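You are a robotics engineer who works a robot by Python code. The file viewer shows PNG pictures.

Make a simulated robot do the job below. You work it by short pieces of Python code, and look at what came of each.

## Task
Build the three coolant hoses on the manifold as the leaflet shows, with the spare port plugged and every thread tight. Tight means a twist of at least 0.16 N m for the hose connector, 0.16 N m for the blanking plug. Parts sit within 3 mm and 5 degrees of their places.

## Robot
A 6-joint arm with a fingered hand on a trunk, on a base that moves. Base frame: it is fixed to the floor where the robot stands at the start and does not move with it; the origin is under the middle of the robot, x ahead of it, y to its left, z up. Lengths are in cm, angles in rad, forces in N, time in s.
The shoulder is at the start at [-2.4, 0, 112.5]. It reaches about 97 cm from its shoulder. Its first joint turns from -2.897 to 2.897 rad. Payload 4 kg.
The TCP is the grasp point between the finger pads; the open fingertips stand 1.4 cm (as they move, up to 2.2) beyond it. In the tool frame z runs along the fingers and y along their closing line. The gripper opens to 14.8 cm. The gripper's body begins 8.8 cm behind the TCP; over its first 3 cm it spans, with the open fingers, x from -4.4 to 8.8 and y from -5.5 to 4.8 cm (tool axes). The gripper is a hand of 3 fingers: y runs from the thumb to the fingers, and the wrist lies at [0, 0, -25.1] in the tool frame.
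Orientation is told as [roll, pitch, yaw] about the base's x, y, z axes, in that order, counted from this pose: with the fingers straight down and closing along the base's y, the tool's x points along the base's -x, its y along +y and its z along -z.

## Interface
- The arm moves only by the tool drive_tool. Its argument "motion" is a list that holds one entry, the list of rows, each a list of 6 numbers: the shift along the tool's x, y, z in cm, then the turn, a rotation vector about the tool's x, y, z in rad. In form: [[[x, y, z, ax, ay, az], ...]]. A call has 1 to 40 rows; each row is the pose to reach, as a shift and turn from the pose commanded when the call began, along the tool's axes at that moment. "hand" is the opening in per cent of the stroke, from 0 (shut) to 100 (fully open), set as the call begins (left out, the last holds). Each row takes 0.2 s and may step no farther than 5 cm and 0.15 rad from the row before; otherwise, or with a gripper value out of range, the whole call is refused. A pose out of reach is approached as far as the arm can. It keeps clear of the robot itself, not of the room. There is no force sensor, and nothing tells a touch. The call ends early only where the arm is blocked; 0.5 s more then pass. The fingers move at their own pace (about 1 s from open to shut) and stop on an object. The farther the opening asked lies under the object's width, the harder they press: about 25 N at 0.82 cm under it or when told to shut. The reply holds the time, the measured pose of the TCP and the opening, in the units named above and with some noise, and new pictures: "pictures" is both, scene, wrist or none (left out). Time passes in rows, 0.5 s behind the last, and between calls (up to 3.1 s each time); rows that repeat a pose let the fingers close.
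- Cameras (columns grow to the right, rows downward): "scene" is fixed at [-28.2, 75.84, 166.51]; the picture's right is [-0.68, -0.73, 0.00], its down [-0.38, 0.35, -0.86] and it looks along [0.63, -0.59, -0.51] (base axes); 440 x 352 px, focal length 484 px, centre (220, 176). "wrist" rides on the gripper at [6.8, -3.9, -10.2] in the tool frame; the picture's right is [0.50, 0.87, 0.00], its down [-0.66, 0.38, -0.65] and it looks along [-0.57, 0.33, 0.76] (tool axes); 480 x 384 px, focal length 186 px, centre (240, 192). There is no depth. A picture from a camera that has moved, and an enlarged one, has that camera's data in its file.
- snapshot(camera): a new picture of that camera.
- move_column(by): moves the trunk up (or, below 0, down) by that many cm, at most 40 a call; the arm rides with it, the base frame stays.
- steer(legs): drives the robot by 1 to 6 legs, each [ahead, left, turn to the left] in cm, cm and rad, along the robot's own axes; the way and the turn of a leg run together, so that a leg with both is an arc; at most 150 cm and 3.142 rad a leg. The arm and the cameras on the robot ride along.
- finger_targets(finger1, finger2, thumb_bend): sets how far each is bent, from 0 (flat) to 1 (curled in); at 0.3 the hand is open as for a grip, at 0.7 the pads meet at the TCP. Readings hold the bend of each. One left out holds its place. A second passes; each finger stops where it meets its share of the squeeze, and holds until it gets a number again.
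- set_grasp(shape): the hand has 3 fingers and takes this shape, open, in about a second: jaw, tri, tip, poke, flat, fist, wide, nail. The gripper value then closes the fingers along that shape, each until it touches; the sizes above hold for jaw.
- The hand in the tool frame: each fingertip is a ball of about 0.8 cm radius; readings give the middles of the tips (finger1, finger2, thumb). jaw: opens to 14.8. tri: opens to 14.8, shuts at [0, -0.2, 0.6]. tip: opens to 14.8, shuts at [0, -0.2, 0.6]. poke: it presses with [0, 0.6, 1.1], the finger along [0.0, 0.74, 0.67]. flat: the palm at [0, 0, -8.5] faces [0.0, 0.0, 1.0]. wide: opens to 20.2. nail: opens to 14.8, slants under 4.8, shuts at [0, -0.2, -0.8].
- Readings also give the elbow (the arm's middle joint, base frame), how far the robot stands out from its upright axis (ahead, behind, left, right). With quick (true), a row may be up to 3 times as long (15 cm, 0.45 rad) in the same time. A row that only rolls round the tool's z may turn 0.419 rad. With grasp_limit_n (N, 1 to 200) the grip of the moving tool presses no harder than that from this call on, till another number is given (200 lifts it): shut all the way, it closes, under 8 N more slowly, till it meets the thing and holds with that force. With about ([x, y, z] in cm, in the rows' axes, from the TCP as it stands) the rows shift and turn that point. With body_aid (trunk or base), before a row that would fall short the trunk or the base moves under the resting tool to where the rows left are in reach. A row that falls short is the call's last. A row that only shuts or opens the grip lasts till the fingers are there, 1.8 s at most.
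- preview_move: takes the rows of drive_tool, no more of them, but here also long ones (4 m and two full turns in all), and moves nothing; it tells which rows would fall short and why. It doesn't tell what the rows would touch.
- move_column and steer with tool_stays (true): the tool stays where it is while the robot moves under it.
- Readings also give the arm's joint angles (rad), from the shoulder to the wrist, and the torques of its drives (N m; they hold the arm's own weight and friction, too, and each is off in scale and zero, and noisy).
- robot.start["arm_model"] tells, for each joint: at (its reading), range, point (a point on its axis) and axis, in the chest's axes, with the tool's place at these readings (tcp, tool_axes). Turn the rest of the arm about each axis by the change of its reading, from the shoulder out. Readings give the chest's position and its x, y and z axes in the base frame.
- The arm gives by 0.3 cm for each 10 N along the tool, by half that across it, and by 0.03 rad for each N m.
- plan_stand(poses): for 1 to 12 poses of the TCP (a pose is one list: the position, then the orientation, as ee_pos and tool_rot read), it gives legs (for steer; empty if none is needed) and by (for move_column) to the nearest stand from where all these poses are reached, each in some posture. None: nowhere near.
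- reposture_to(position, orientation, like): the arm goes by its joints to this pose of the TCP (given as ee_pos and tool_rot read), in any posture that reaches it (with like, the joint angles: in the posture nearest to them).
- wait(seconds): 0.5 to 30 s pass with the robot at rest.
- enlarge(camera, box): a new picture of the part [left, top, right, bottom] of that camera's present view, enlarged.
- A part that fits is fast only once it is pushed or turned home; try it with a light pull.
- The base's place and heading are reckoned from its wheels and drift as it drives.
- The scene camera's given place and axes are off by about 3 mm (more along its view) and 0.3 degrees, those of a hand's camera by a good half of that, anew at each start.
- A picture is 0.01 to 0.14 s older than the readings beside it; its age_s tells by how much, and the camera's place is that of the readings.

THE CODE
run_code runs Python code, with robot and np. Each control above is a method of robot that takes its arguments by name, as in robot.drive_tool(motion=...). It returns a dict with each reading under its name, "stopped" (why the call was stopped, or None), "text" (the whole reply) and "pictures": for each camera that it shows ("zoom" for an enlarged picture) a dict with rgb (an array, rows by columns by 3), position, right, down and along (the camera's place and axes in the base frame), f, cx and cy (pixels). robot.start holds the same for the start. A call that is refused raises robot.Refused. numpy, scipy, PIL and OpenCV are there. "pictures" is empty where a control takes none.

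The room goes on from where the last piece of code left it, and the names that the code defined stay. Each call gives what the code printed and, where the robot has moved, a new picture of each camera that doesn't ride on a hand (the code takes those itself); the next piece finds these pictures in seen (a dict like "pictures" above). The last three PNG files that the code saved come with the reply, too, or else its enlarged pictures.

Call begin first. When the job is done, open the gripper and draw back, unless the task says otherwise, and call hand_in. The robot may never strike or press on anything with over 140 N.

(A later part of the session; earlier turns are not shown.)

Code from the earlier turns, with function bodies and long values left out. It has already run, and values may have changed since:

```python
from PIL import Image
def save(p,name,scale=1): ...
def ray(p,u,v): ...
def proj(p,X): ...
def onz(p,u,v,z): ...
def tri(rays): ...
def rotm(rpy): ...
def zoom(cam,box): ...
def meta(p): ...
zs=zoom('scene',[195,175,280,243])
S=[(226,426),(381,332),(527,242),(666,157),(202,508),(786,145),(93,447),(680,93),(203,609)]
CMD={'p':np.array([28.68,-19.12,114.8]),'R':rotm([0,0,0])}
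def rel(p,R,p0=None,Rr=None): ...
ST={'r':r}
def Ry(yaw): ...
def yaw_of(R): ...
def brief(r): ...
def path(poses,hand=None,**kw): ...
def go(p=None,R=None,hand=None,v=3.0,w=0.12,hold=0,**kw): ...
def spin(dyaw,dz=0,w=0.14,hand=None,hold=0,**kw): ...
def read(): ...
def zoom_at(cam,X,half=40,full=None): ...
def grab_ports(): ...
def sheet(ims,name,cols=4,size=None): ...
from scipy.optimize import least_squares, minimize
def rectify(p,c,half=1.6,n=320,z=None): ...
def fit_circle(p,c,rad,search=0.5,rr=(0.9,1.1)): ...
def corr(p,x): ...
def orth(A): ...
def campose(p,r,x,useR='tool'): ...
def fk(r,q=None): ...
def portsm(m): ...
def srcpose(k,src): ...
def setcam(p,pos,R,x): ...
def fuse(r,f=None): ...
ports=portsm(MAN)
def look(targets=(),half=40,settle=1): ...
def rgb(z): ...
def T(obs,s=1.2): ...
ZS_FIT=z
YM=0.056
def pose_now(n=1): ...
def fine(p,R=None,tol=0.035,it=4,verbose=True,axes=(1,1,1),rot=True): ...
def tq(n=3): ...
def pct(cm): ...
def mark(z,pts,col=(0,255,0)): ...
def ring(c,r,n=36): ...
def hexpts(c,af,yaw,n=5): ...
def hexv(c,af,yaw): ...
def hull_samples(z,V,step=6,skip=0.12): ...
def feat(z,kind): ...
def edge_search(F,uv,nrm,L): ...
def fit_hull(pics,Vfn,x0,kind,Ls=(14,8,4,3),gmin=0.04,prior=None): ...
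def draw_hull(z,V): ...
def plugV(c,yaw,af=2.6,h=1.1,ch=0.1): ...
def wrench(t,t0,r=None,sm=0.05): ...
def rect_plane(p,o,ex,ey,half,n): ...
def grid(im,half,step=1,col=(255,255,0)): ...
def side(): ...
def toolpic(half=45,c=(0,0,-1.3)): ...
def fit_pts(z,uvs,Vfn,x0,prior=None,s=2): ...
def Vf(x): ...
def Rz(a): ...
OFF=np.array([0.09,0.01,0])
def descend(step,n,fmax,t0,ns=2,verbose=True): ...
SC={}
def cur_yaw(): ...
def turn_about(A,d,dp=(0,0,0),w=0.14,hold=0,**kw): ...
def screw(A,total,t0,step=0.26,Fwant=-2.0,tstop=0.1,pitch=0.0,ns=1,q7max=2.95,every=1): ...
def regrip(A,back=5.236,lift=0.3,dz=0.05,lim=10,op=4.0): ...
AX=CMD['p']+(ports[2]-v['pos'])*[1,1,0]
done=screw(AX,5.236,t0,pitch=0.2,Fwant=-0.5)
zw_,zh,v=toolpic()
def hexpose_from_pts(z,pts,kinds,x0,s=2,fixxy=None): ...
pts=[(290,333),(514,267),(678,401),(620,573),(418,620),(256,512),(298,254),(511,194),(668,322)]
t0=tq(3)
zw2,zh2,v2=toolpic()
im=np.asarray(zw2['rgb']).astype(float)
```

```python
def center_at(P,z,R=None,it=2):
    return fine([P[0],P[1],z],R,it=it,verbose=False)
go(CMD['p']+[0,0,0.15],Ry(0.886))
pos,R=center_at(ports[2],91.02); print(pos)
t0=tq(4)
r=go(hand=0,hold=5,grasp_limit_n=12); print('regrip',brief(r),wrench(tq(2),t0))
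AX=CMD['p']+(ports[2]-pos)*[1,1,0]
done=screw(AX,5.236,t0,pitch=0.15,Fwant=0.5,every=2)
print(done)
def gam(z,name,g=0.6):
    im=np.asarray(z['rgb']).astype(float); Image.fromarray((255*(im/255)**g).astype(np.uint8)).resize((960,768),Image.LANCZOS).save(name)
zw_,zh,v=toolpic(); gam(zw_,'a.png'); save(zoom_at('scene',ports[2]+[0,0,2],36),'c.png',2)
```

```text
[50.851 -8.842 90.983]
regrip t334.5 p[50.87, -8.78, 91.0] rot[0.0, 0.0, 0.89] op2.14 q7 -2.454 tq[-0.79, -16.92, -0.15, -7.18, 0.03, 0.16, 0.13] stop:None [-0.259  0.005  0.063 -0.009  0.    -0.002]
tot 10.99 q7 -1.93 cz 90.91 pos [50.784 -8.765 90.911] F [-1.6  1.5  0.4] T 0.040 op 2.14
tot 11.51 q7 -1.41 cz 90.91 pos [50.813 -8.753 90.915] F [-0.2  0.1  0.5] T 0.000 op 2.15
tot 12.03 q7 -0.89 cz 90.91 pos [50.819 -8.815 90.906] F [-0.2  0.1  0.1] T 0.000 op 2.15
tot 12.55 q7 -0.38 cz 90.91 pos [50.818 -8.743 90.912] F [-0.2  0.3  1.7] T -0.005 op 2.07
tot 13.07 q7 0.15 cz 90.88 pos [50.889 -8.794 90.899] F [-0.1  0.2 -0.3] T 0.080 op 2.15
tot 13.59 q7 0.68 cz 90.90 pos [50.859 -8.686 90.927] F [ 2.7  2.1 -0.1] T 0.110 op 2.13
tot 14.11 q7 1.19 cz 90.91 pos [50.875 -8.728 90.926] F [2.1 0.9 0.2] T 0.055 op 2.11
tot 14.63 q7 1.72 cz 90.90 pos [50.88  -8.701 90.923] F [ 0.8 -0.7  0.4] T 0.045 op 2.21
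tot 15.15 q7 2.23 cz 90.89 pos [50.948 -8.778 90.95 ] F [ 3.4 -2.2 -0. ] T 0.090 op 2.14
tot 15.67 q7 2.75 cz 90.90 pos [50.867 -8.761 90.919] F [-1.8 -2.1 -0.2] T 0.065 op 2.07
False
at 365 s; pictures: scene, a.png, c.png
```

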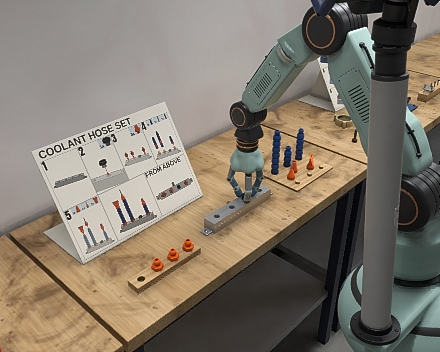

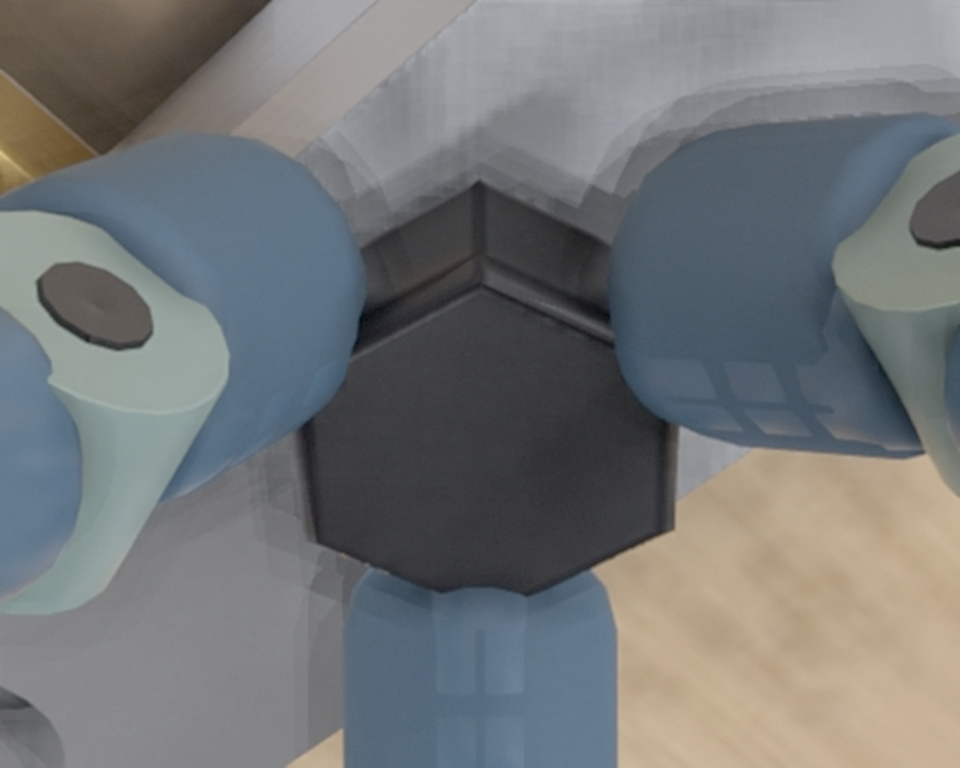

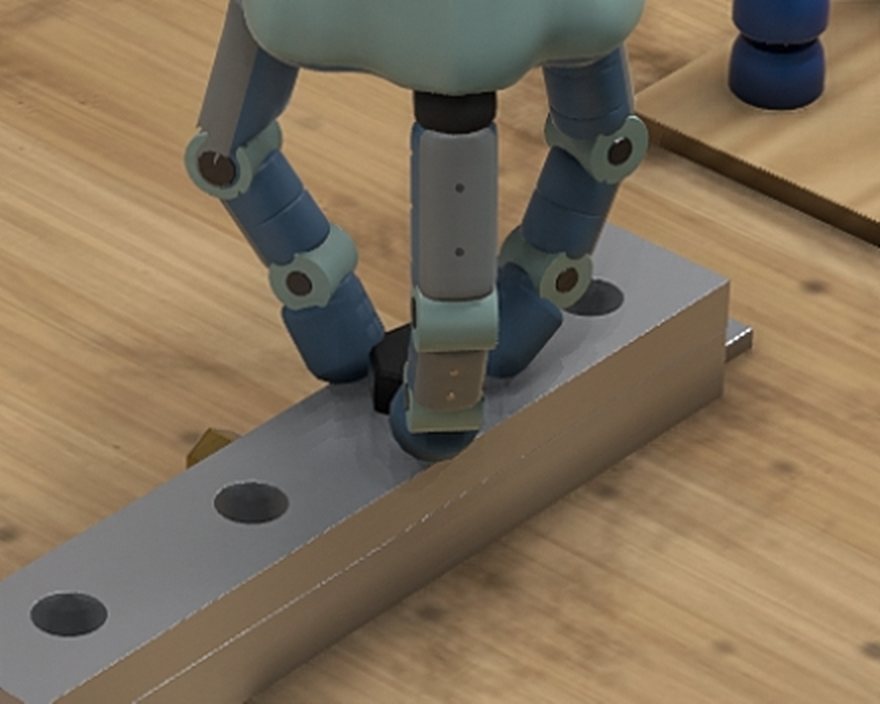

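```python
go(hand=pct(5),hold=3,grasp_limit_n=200)
go(CMD['p']+[0,0,0.5],v=0.3)
za,_,va=toolpic()
spin(np.pi,w=0.145)
zb,_,vb=toolpic()
sheet([255*(np.asarray(q['rgb'])/255.)**0.6 for q in (za,zb)],'a.png',2,(720,576))
x,e=fit_hull([za,zb],lambda x,k:plugV(x[:3],x[3],2.6,1.05),[*ports[2,:2],90.3,0.362],'dark'); print(x,e)
sheet([draw_hull(q,plugV(x[:3],x[3],2.6,1.05)) for q in (za,zb)],'b.png',2,(720,576))
save(zoom_at('scene',ports[2]+[0,0,1],20),'c.png',2)
```

```text
[50.8   -8.744 90.415  0.382] 0.9435402933570385
at 373 s; pictures: scene, a.png, b.png, c.png
```

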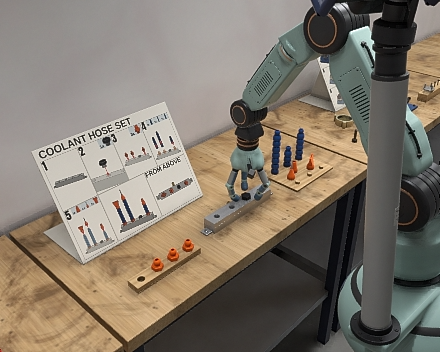

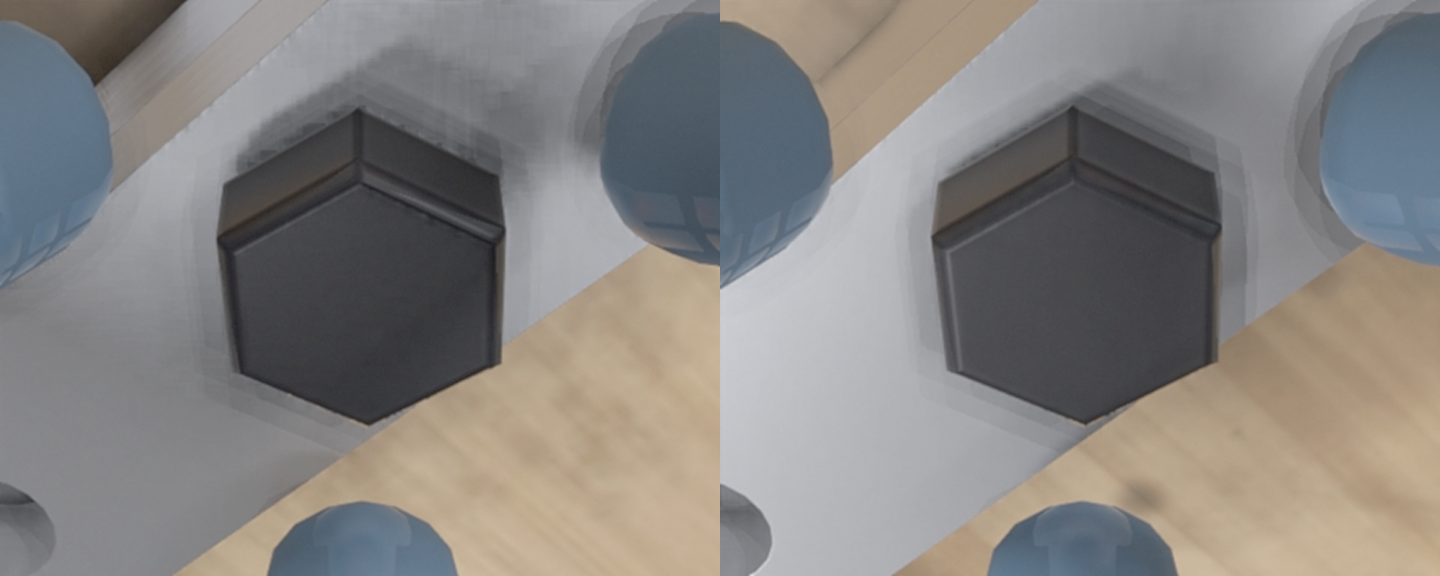

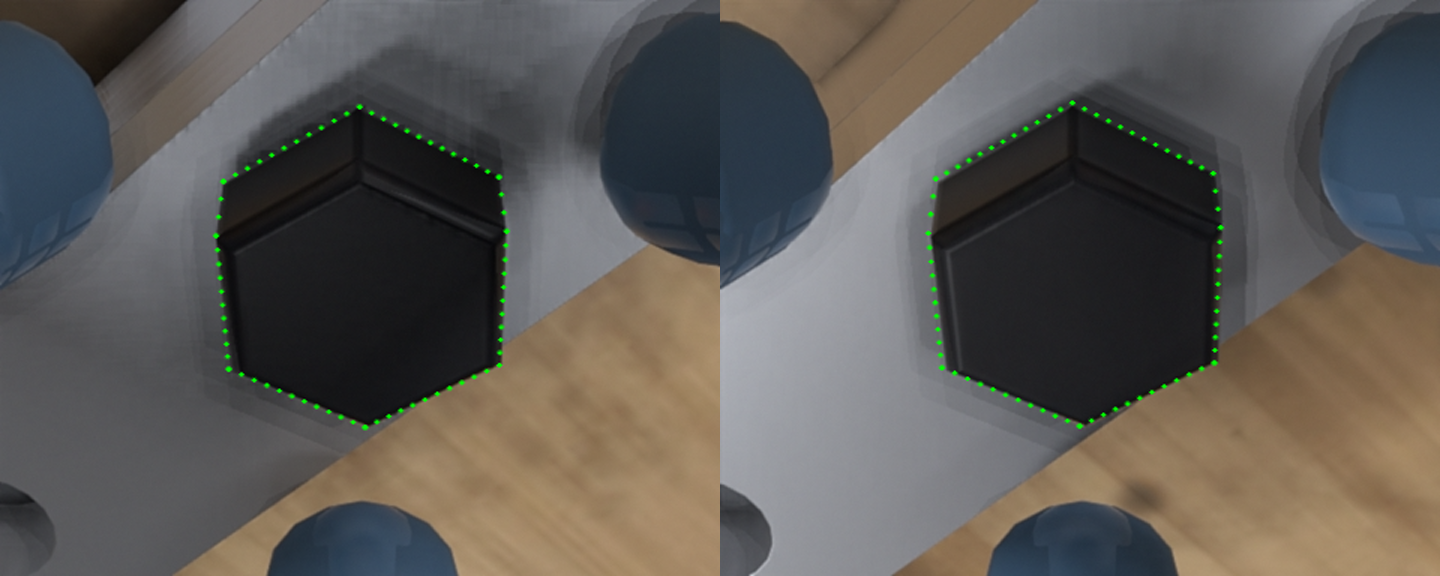

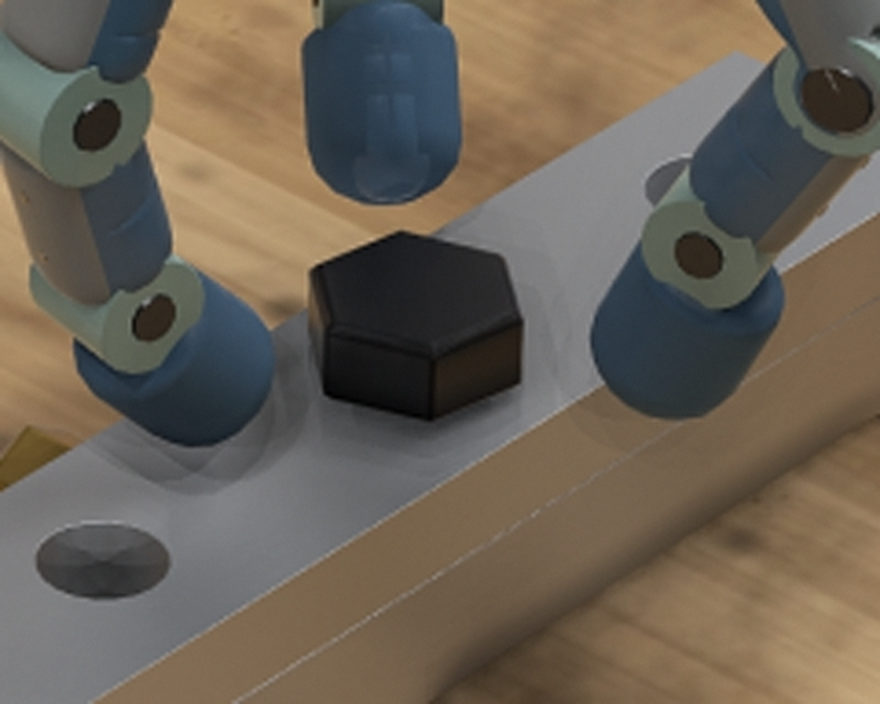

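```python
# scene camera calibration from ports and connector bores
CON=np.array([[45.875,26.536,90.185],[46.153,21.506,90.217],[46.446,16.531,90.248]])+[0.04,-0.02,0.1]
SO=[]
for j in range(4):
    guess=onz(zs,S[j][0]/2,S[j][1]/2,89.154); C,rad,vis=fit_circle(zs,guess,0.85,0.2,(0.97,1.03)); SO.append((zs,proj(zs,C),ports[j],1.0))
for j,uv in enumerate([(437,433),(657,297),(863,168)]): SO.append((ZS_FIT,np.array(uv)/2.5,CON[j],0.4))
def rs(x): return np.r_[np.concatenate([(proj(corr(z,x),P)-uv)*w_ for z,uv,P,w_ in SO]),x[:3]/0.5*.3,x[3:]/0.006*.3]
so=least_squares(rs,np.zeros(6),x_scale=[1,1,1,.01,.01,.01]); XS=so.x; print(XS,so.fun.round(2))
def scene_at(P,half=36): return corr(zoom_at('scene',P,half),XS)
def plug_h(yaw0,show=None):
    zs_=[scene_at(ports[2]+[0,0,1]) for i in range(2)]
    x,e=fit_hull(zs_,lambda x,k:plugV([*ports[2,:2],x[0]],x[1],x[2],1.05),[90.35,yaw0,2.58],'dark',Ls=(5,3,2),gmin=0.15)
    if show: Image.fromarray(draw_hull(zs_[0],plugV([*ports[2,:2],x[0]],x[1],x[2],1.05))).crop((150,110,290,240)).resize((840,780),Image.LANCZOS).save(show)
    return x,e
print(plug_h(0.38,'a.png'))
```

```text
[ 0.247  0.018  0.235 -0.004  0.001 -0.001] [ 0.04  0.05  0.04  0.01 -0.    0.01 -0.07  0.01 -0.02  0.25  0.   -0.12 -0.   -0.31  0.15  0.01  0.14 -0.21  0.03 -0.05]
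(array([90.424,  0.387,  2.577]), np.float64(0.25079849632767387))
at 373 s; pictures: a.png
```

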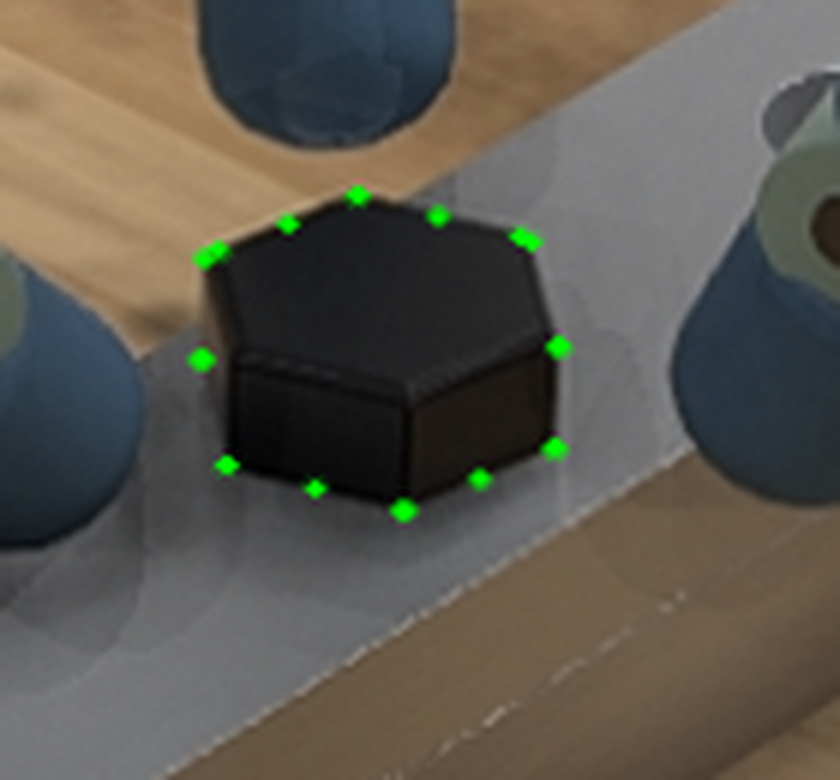

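```python
def yaw_for(hexyaw,P,q7want=-2.45):
    """hand yaw (unwrapped from present) that puts the pads on the holding faces, q7 near q7want"""
    q7=ST['r']['joint angles'][6]; y=cur_yaw(); d0=q7-q7want   # ccw turn needed
    k=np.round((y+d0-(hexyaw+np.pi/6))/(np.pi/3)); return hexyaw+np.pi/6+k*np.pi/3-y
def stroke(P,hexyaw,z,lim=12,total=5.236,every=3,Fwant=-0.5,tstop=0.12,pitch=0.12,step=0.26):
    global t0,AX
    d=yaw_for(hexyaw,P,-2.4); 
    if abs(d)>1e-3: spin(d,w=0.145)
    go(hand=pct(3.5),hold=1,grasp_limit_n=200)
    pos,R=center_at(P,z+0.15); t0=tq(4)
    go(CMD['p']+[0,0,-0.15]); F=wrench(tq(2),t0); print('at',pos,F[:3])
    r=go(hand=0,hold=5,grasp_limit_n=lim); print('regrip',brief(r),wrench(tq(2),t0))
    AX=CMD['p']+(P-pos)*[1,1,0]
    return screw(AX,total,t0,pitch=pitch,Fwant=Fwant,every=every,tstop=tstop,step=step)
done=stroke(ports[2],0.387,91.0); print(done)
zw_,zh,v=toolpic(); gam(zw_,'b.png')
go(hand=pct(5),hold=3,grasp_limit_n=200)
go(CMD['p']+[0,0,0.5],v=0.3); hy=cur_yaw()-np.pi/6; spin(np.pi,w=0.145)
print(plug_h(hy%(np.pi/3),'a.png'))
```

```text
at [50.866 -8.771 91.178] [ 0.061 -0.048  0.04 ]
regrip t385.0 p[50.92, -8.69, 91.0] rot[0.002, -0.001, 0.905] op2.26 q7 -2.473 tq[-1.19, -17.66, -0.1, -8.43, 0.15, -0.18, 0.13] stop:None [ 1.204  0.334  1.444  0.002  0.015 -0.008]
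tot 16.48 q7 -1.69 cz 90.88 pos [50.845 -8.737 90.96 ] F [-0.3 -0.4  0.2] T 0.023 op 2.26
tot 17.26 q7 -0.91 cz 90.84 pos [50.88  -8.737 90.954] F [-0.2  0.1  0.1] T -0.013 op 2.28
tot 18.04 q7 -0.14 cz 90.79 pos [50.83  -8.756 90.894] F [-0.5  0.2 -2.7] T 0.052 op 2.3
tot 18.82 q7 0.65 cz 90.85 pos [50.844 -8.712 90.892] F [-0.2  0.3 -2.7] T 0.078 op 2.3
tot 19.08 q7 0.91 cz 90.88 pos [50.798 -8.71  90.868] F [2.5 2.  1.8] T 0.227 op 2.31
torque 0.23583333333333334
True
(array([90.358,  0.262,  2.573]), np.float64(0.3982047617756057))
at 412 s; pictures: scene, b.png, a.png
```

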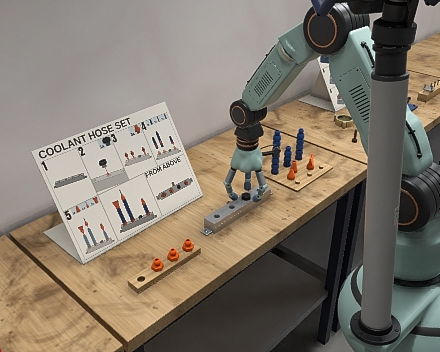

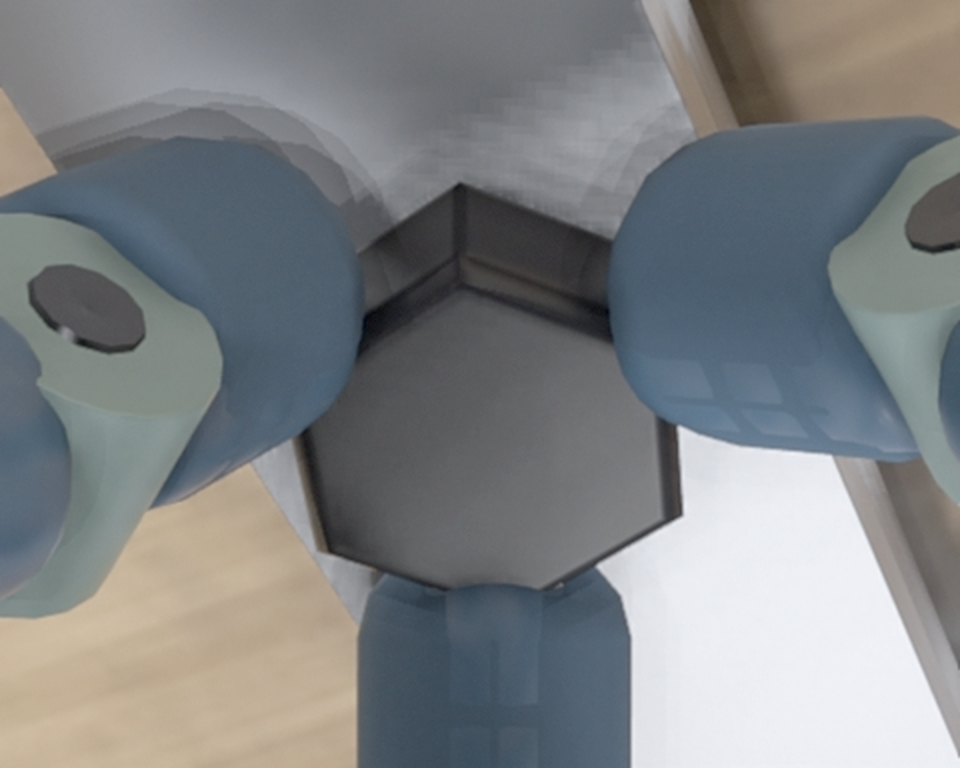

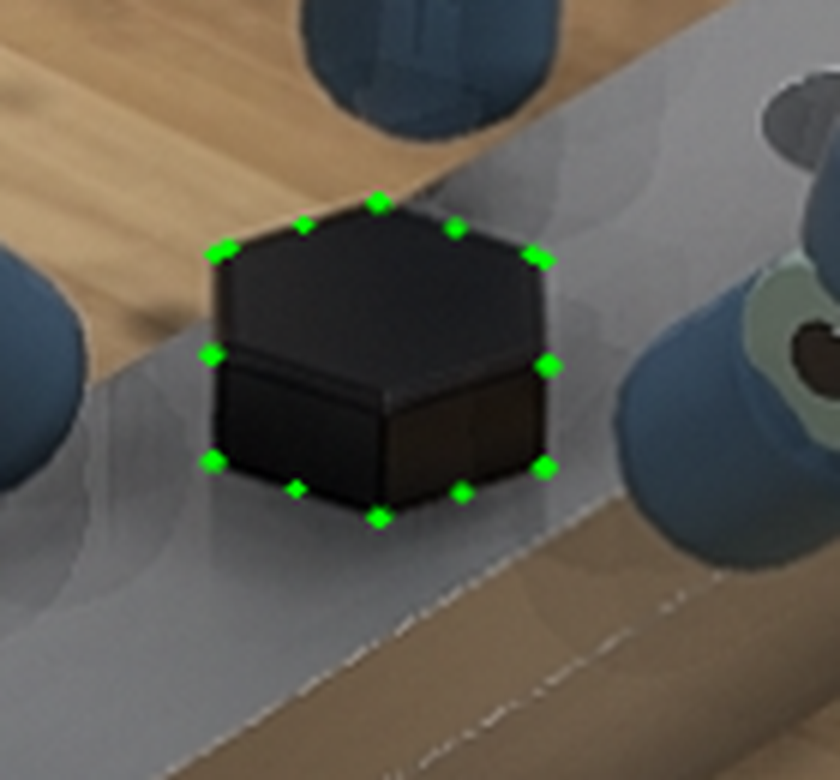

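```python
def tighten(P,hexyaw,z,target=0.26,lim=18,step=0.03,nmax=25,q7want=-0.8):
    global t0,AX
    d=yaw_for(hexyaw,P,q7want)
    spin(d,w=0.145)
    go(hand=pct(3.5),hold=1,grasp_limit_n=200)
    pos,R=center_at(P,z+0.1); t0=tq(6)
    go(CMD['p']+[0,0,-0.1]); F=wrench(tq(2),t0); print('at',pos,F[:3])
    r=go(hand=0,hold=6,grasp_limit_n=lim); print('regrip',brief(r),wrench(tq(2),t0))
    AX=CMD['p']+(P-pos)*[1,1,0]; dp=np.zeros(3); a=0
    for i in range(nmax):
        turn_about(AX,-step,dp=dp); a+=step; t=tq(3); F=wrench(t,t0); T7=t[6]-t0[6]
        dp=np.clip((np.array([0,0,F[2]])-F[:3])*[0.008,0.008,0],-0.04,0.04)
        print(f"{a:.2f} T {T7:.3f} F {F[:3].round(1)} z {fuse(ST['r'])[0][2]:.2f} op {ST['r']['opening']}")
        if T7>target: break
    T7=tq(6)[6]-t0[6]; print('held',T7)
    return T7,a
T7,a=tighten(ports[2],0.262,91.02)
zw_,zh,v=toolpic(); gam(zw_,'b.png')
go(hand=pct(5),hold=3,grasp_limit_n=200); print('zero',tq(6)[6]-t0[6])
go(CMD['p']+[0,0,0.5],v=0.3)
print(cur_yaw(),plug_h(0.24,'a.png'))
```

```text
at [50.85  -8.736 91.035] [-0.194 -0.026  0.448]
regrip t424.1 p[50.96, -8.69, 90.97] rot[-0.004, 0.002, -0.266] op2.22 q7 -1.29 tq[-1.39, -17.77, -0.12, -8.47, 0.21, -0.13, 0.12] stop:None [ 1.099  0.871  2.165 -0.009  0.01   0.003]
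0.03 T 0.043 F [-0.   0.1  0.7] z 90.92 op 2.22
0.06 T 0.107 F [ 0.3 -0.1  2.8] z 90.95 op 2.22
0.09 T 0.220 F [-0.1  0.3 -0.1] z 90.92 op 2.26
0.12 T 0.267 F [-2.1  2.1  2.5] z 90.91 op 2.26
held 0.2983333333333334
zero 0.0
-0.38159877559831157 (array([90.367,  0.231,  2.564]), np.float64(0.13562647027231348))
at 443 s; pictures: scene, b.png, a.png
```

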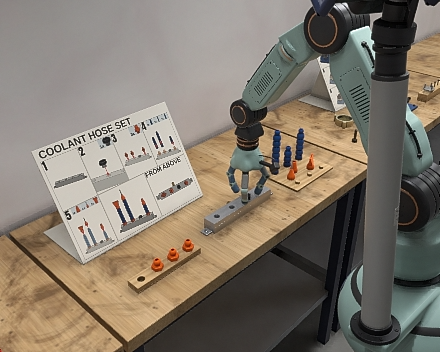

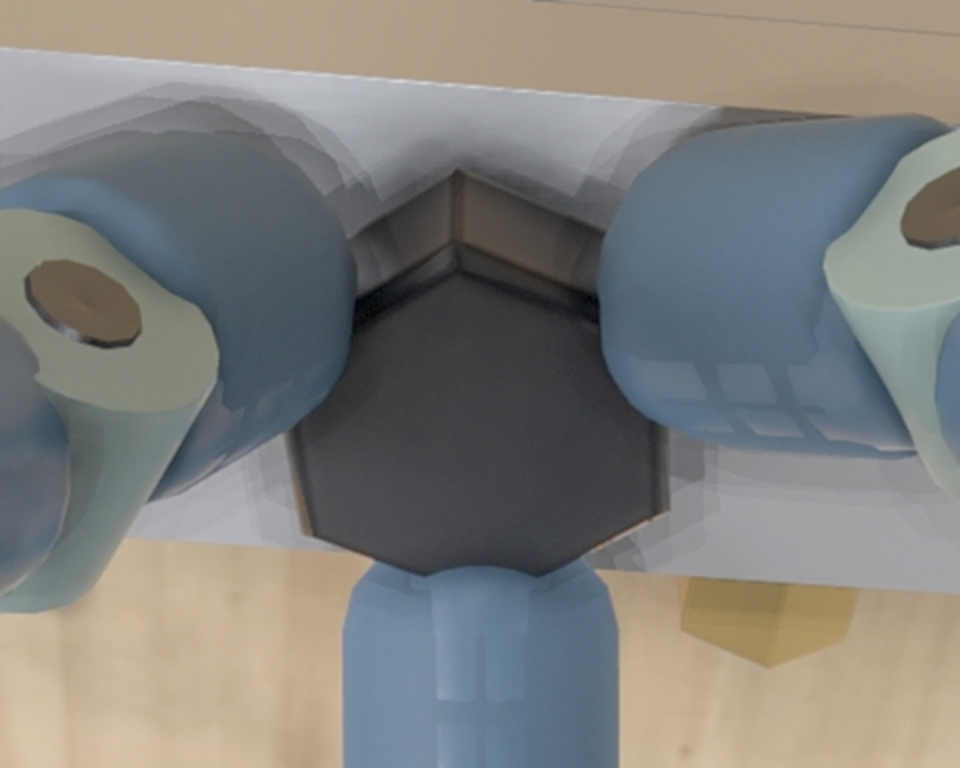

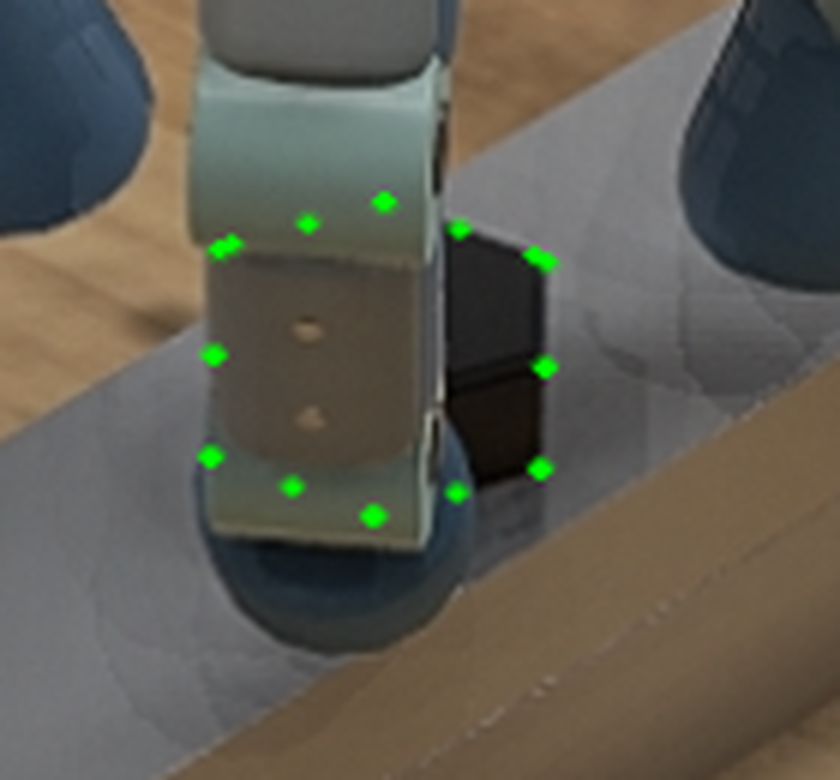

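```python
go(CMD['p']+[0,0,6],v=1.5)
yc=YM+np.pi/6
go([*CON[0,:2],97],Ry(yc),hand=pct(6))
go([*CON[0,:2],94],v=1.5)
CV=[]
for d in (0,-2.094,-2.094+0.5):
    if d: spin(d,w=0.145)
    CV.append(look([CON[0]-[0,0,.8]],45)); print(brief(ST['r']))
vs=[];rays=[]
for q in CV:
    C,rad,vis=fit_circle(q['z'][0],CON[0],0.44,0.3,(0.9,1.1)); vs.append(vis); print(C,rad); rays.append(ray(q['z'][0],*proj(q['z'][0],C)))
print(tri(rays)); CON[0]=tri(rays)[0]
sheet(vs,'b.png',3,(300,300))
sheet([mark(q['z'][0],np.vstack([hexpts(CON[0]-[0,0,1.7],2.6,YM),hexpts(CON[0]-[0,0,2.65],2.6,YM)])) for q in CV],'a.png',3)
```

```text
t447.9 p[46.33, 26.6, 93.84] rot[-0.001, 0.003, 0.577] op6.0 q7 -1.347 tq[-2.57, -19.78, -0.19, -8.76, 0.07, 0.16, 0.13] stop:None
t451.7 p[46.2, 26.42, 94.03] rot[-0.002, 0.0, -1.522] op6.0 q7 0.745 tq[-2.54, -19.69, -0.03, -8.77, 0.12, 0.13, 0.08] stop:None
t454.7 p[46.21, 26.63, 94.09] rot[0.001, -0.004, -3.115] op6.0 q7 2.339 tq[-2.52, -19.5, -0.2, -8.96, 0.08, 0.02, 0.08] stop:None
[45.869 26.538 90.285] 0.4408576388669475
[45.943 26.449 90.285] 0.4426478101832742
[45.856 26.52  90.285] 0.4410368739616135
(array([45.887, 26.513, 90.356]), [0.034, 0.041, 0.027])
at 455 s; pictures: scene, b.png, a.png
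```

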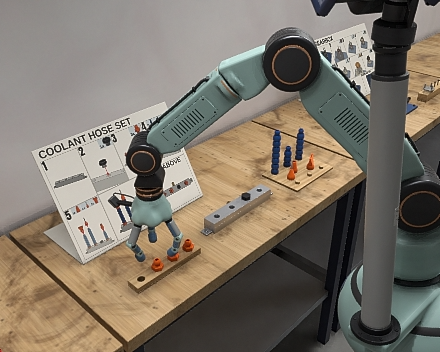

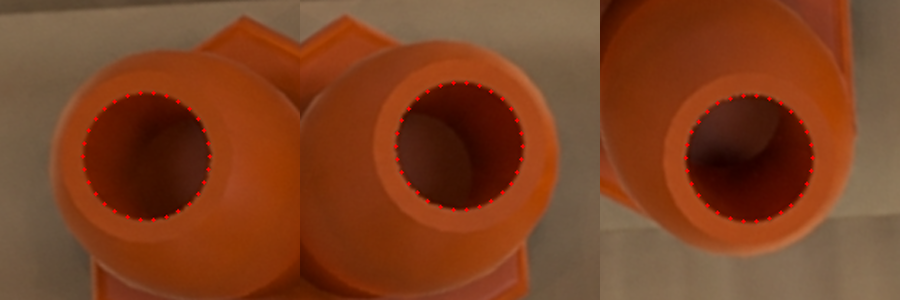

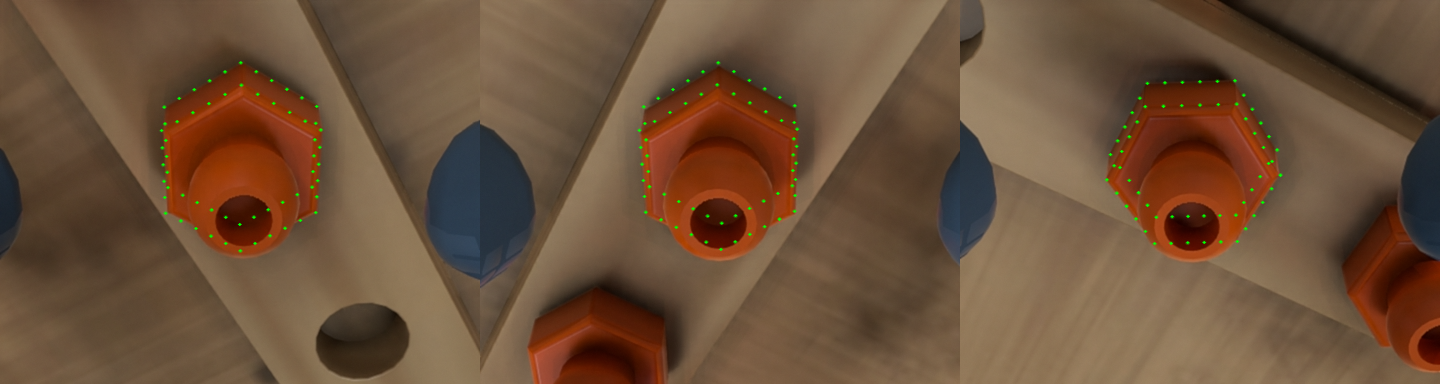

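```python
def pick_con(P,yaw,z=89.33):
    global t0
    d=(yaw-cur_yaw()); spin(d,w=0.145)
    go([*P[:2],92.5],Ry(yaw),hand=pct(3.6),grasp_limit_n=200,v=1.5)
    go([*P[:2],90.3],v=1); fine([*P[:2],90.3],Ry(yaw),it=2,verbose=False)
    t0=tq(4); pos=pose_now()[0]
    go(CMD['p']+[0,0,z-pos[2]],v=0.35); pos=pose_now()[0]; print('down',pos,wrench(tq(),t0)[:3])
    r=go(hand=0,hold=5,grasp_limit_n=10); print(brief(r),r['fingertips'])
    pos=pose_now()[0]; print('gripped',pos,wrench(tq(),t0)[:3])
    za,zha,v=toolpic(c=(0,0,-.6))
    go(CMD['p']+[0,0,0.6],v=0.2); print('lift',wrench(tq(2),t0)[:3],ST['r']['opening'])
    go(CMD['p']+[0,0,1.9],v=0.3); print('lift',wrench(tq(2),t0)[:3],ST['r']['opening'])
    zb,zhb,v=toolpic(c=(0,0,-.6))
    sheet([za['rgb'],zb['rgb']],'a.png',2,(720,576)); save(zoom_at('scene',P,36),'c.png',2)
    return pos,zhb
gp,zh=pick_con(CON[0],yc)
```

```text
down [45.927 26.567 89.34 ] [ 0.039 -0.025  0.059]
t472.4 p[45.86, 26.53, 89.25] rot[-0.002, 0.0, 0.583] op2.29 q7 -1.344 tq[-2.65, -20.04, -0.25, -8.25, 0.08, 0.15, 0.12] stop:None [[1.56, 0.86, 0.56], [-1.44, 0.89, 0.5], [-0.02, -1.78, 0.59]]
gripped [45.927 26.567 89.337] [-0.103 -0.027  0.413]
lift [-0.028  0.002 -0.057] 2.24
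lift [ 0.135  0.045 -0.224] 2.24
at 480 s; pictures: scene, a.png, c.png
```

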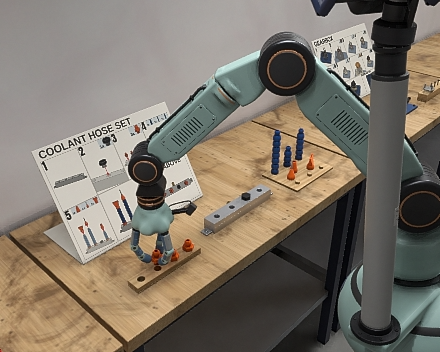

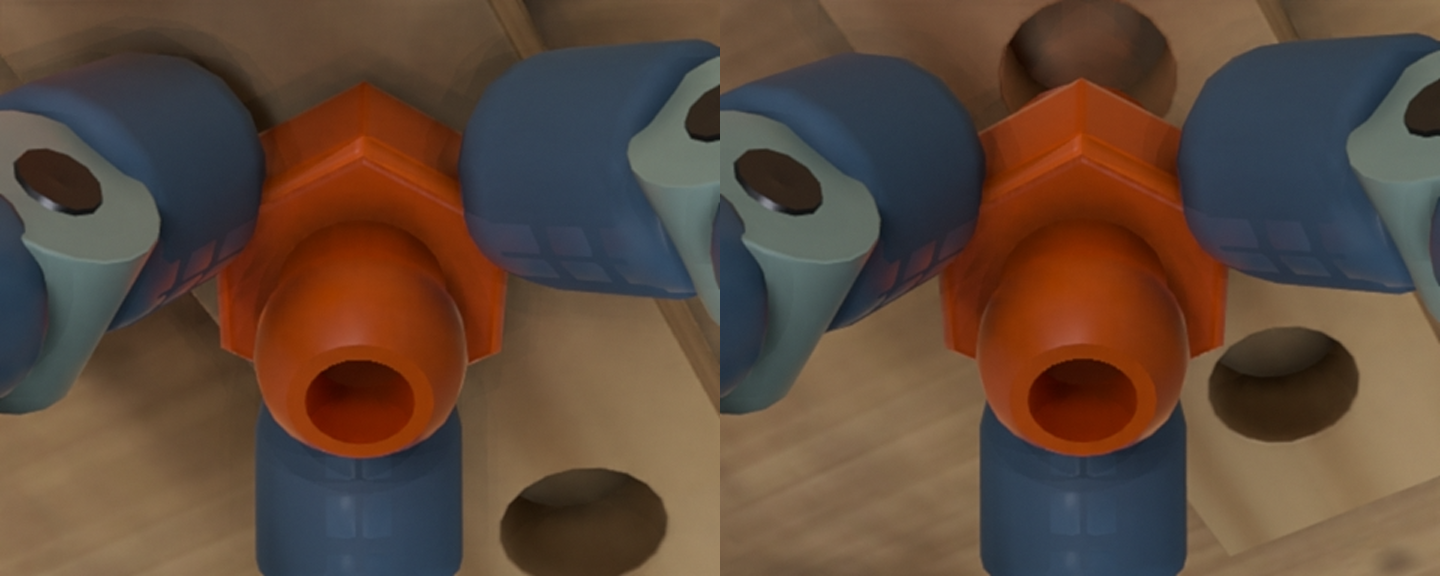

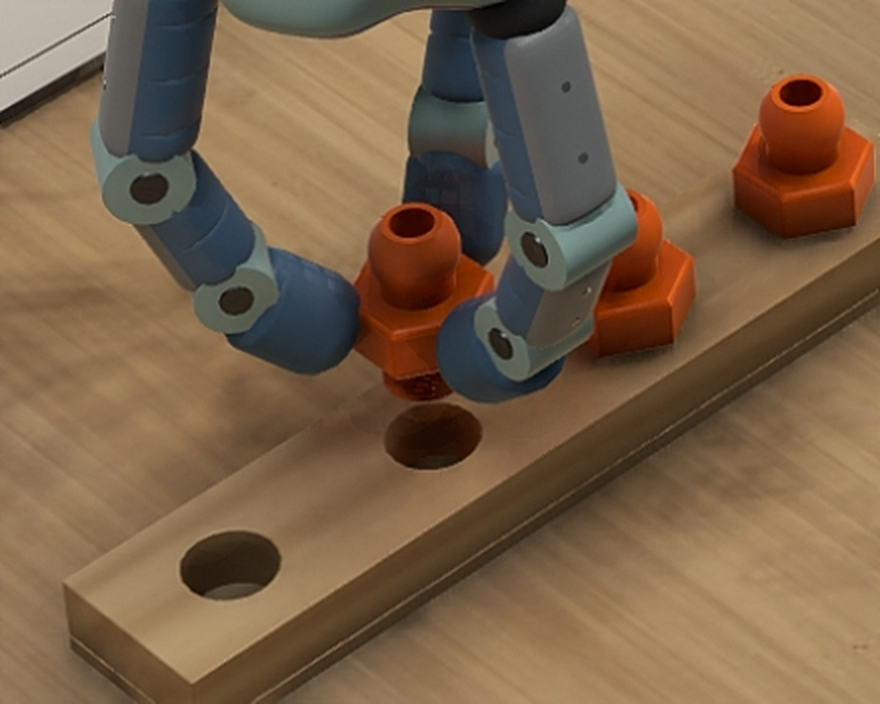

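```python
def con_off(zh,ztop):
    C,rad,vis=fit_circle(zh,np.array([0,0,ztop]),0.44,0.3,(0.93,1.07)); return C*[1,1,0],rad
def place_con(j,ztop_h):
    global t0,AX,OFF
    go([*CMD['p'][:2],98],v=1.5)
    go([*ports[j,:2],98],v=2.5)
    q7=ST['r']['joint angles'][6]; spin(q7+2.6,w=0.14)
    go([*ports[j,:2],93.0],v=1.2)
    zw_,zh,v=toolpic(c=(0,0,-1.2)); OFF,rad=con_off(zh,ztop_h); print('off',OFF,rad,brief(ST['r']))
    tgt=ports[j]-Rz(cur_yaw())@OFF
    go([*tgt[:2],92.3],v=0.5); pos,R=fine([*tgt[:2],92.3],Ry(cur_yaw()),it=3,verbose=False); print(pos-tgt)
    t0=tq(5)
    descend(0.15,10,1.5,t0)
    AX=CMD['p']+Rz(cur_yaw())@OFF
    z2,zh,v=toolpic(c=(0,0,-1.2)); print('off now',con_off(zh,ztop_h))
    sheet([zw_['rgb'],z2['rgb']],'a.png',2,(720,576)); save(zoom_at('scene',ports[j]+[0,0,2],36),'c.png',2)
print(con_off(zh,0.99))
place_con(3,0.99)
```

```text
(array([-0.019,  0.014,  0.   ]), np.float64(0.4437803980081278))
off [0.007 0.014 0.   ] 0.4431482482718175 t488.5 p[51.31, -14.7, 92.86] rot[0.0, 0.0, 0.885] op2.26 q7 -2.599 tq[-0.64, -17.15, -0.18, -7.88, 0.09, 0.09, 0.12] stop:None
[-0.06  -0.013  3.198]
92.11 [ 51.253 -14.779  92.176] [-0.031  0.01   0.087  0.01 ] 2.27
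91.96 [ 51.13  -14.746  91.876] [-0.05   0.022  0.025 -0.011] 2.28
91.81 [ 51.173 -14.779  91.831] [-0.153 -0.122  0.098 -0.01 ] 2.32
91.66 [ 51.181 -14.775  91.69 ] [-0.104 -0.082  0.173 -0.009] 2.36
91.51 [ 51.183 -14.753  91.584] [-0.218  0.028  0.187 -0.003] 2.36
91.36 [ 51.137 -14.722  91.49 ] [-0.739 -0.218  0.287 -0.006] 2.37
91.21 [ 51.186 -14.738  91.277] [-1.074 -0.144  0.764  0.007] 2.4
91.06 [ 51.137 -14.705  91.244] [-1.122 -0.775 -2.629 -0.002] 2.4
off now (array([0.078, 0.034, 0.   ]), np.float64(0.44598475405679794))
at 509 s; pictures: scene, a.png, c.png
```

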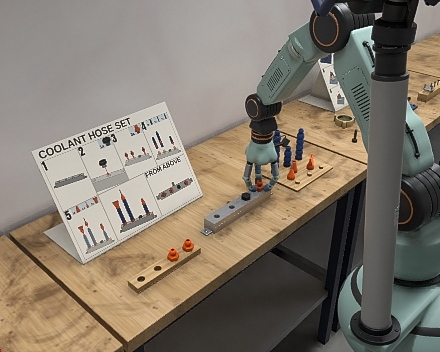

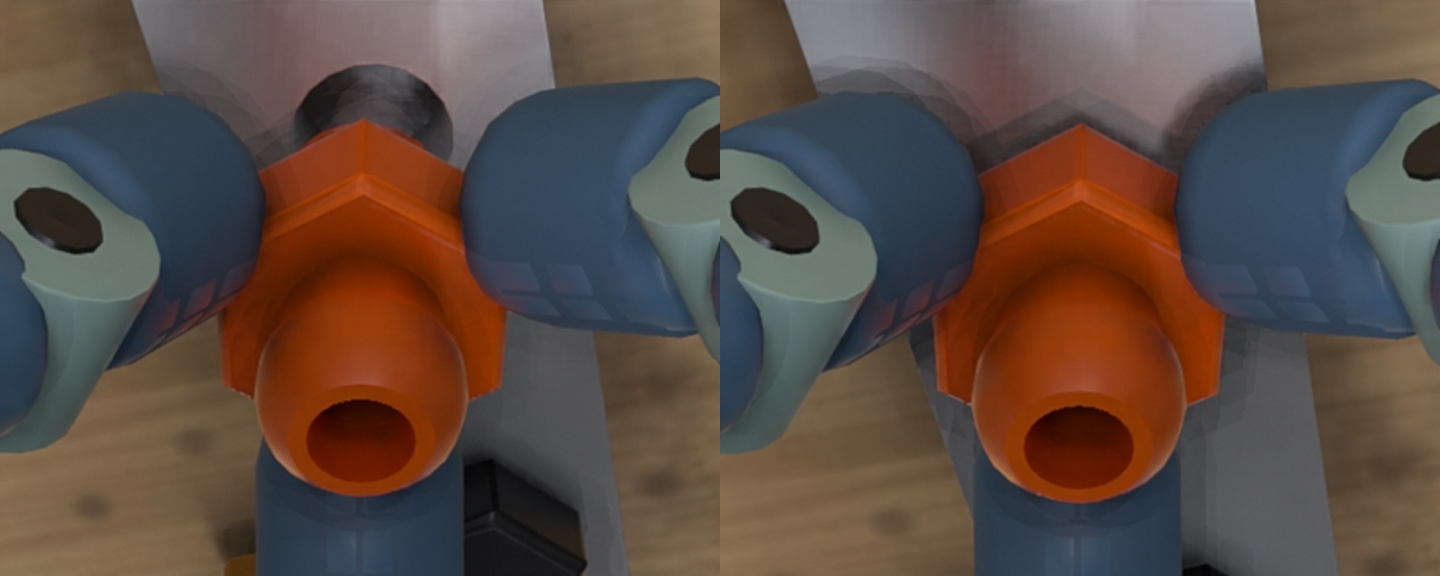

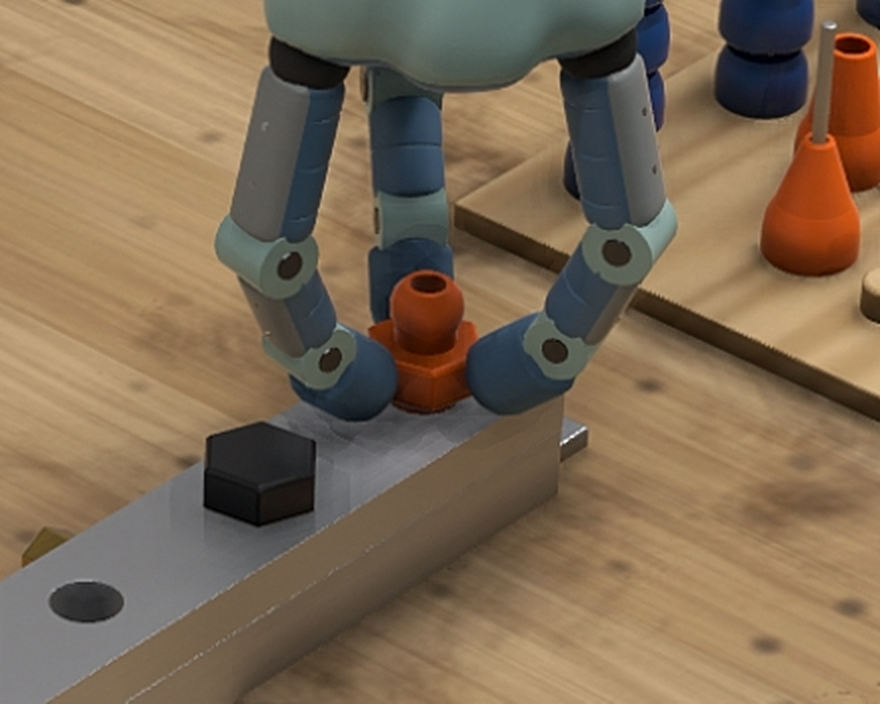

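```python
def con_h(P,z0):
    """connector top height from the scene camera's view of the bore"""
    z=scene_at(P+[0,0,2.5]); C,rad,_=fit_circle(z,np.array([P[0],P[1],z0]),0.44,0.5,(0.95,1.05))
    o,d=ray(z,*proj(z,C)); X,_=tri([(o,d),(np.array([P[0],P[1],0]),np.array([0,0,1.]))]); return X[2]
def release(lift=0.3,op=3.8):
    go(hand=pct(op),hold=3,grasp_limit_n=200); go(CMD['p']+[0,0,lift],v=0.3)
def hexyaw_wrist(P,zring):
    """hexagon yaw from a wrist picture (open hand)"""
    zw_,zh,v=toolpic(c=(0,0,-.8))
    best=None
    F=feat(zw_,'orange')
    for y0 in (cur_yaw()-np.pi/6+d for d in (-0.1,0.1,0.3)):
        x,e=fit_hull([zw_],lambda x,k:plugV([x[0],x[1],zring+0.1],x[2],2.58,1.05),[P[0],P[1],y0],'orange',Ls=(10,5,3),gmin=0.1)
        if best is None or e<best[1]: best=(x,e)
    return best,zw_
SC.update(tot=0)
print('h',con_h(ports[3],92.2))
go(CMD['p']+[0,0,0.06])
done=screw(AX,5.236,t0,pitch=0.127,Fwant=-1.5,every=3,tstop=0.12); print(done)
zw_,zh,v=toolpic(c=(0,0,-.8)); save(zw_,'a.png',1.5)
hy=cur_yaw()-np.pi/6
release(); print('h',con_h(ports[3],92.1))
(x,e),zw_=hexyaw_wrist(ports[3],90.5); print(x,e,hy); Image.fromarray(draw_hull(zw_,plugV([x[0],x[1],90.6],x[2],2.58,1.05))).resize((720,576)).save('b.png')
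```

```text
h 92.349861751129
tot 0.78 q7 -1.83 cz 91.16 pos [ 51.178 -14.793  91.198] F [-0.5  0.1 -2.6] T 0.008 op 2.41
tot 1.56 q7 -1.04 cz 91.11 pos [ 51.205 -14.758  91.176] F [-0.5  0.3 -2.9] T 0.018 op 2.36
tot 2.34 q7 -0.27 cz 91.13 pos [ 51.166 -14.714  91.183] F [ 1.9  1.9 -0.8] T 0.018 op 2.33
tot 3.12 q7 0.51 cz 91.14 pos [ 51.114 -14.734  91.205] F [-0.6 -0.1 -0.2] T 0.013 op 2.32
tot 3.90 q7 1.29 cz 91.09 pos [ 51.083 -14.747  91.17 ] F [-0.2  0.1  0. ] T 0.008 op 2.25
tot 4.68 q7 2.06 cz 91.10 pos [ 51.126 -14.787  91.167] F [ 1.4 -2.5 -2.3] T 0.018 op 2.25
tot 5.24 q7 2.63 cz 91.12 pos [ 51.169 -14.697  91.145] F [-0.5  0.1 -1. ] T 0.003 op 2.25
False
h 92.2171708124713
[ 51.051 -14.776   1.439] 0.45063990498501194 1.4242173585893143
at 538 s; pictures: scene, a.png, b.png
```

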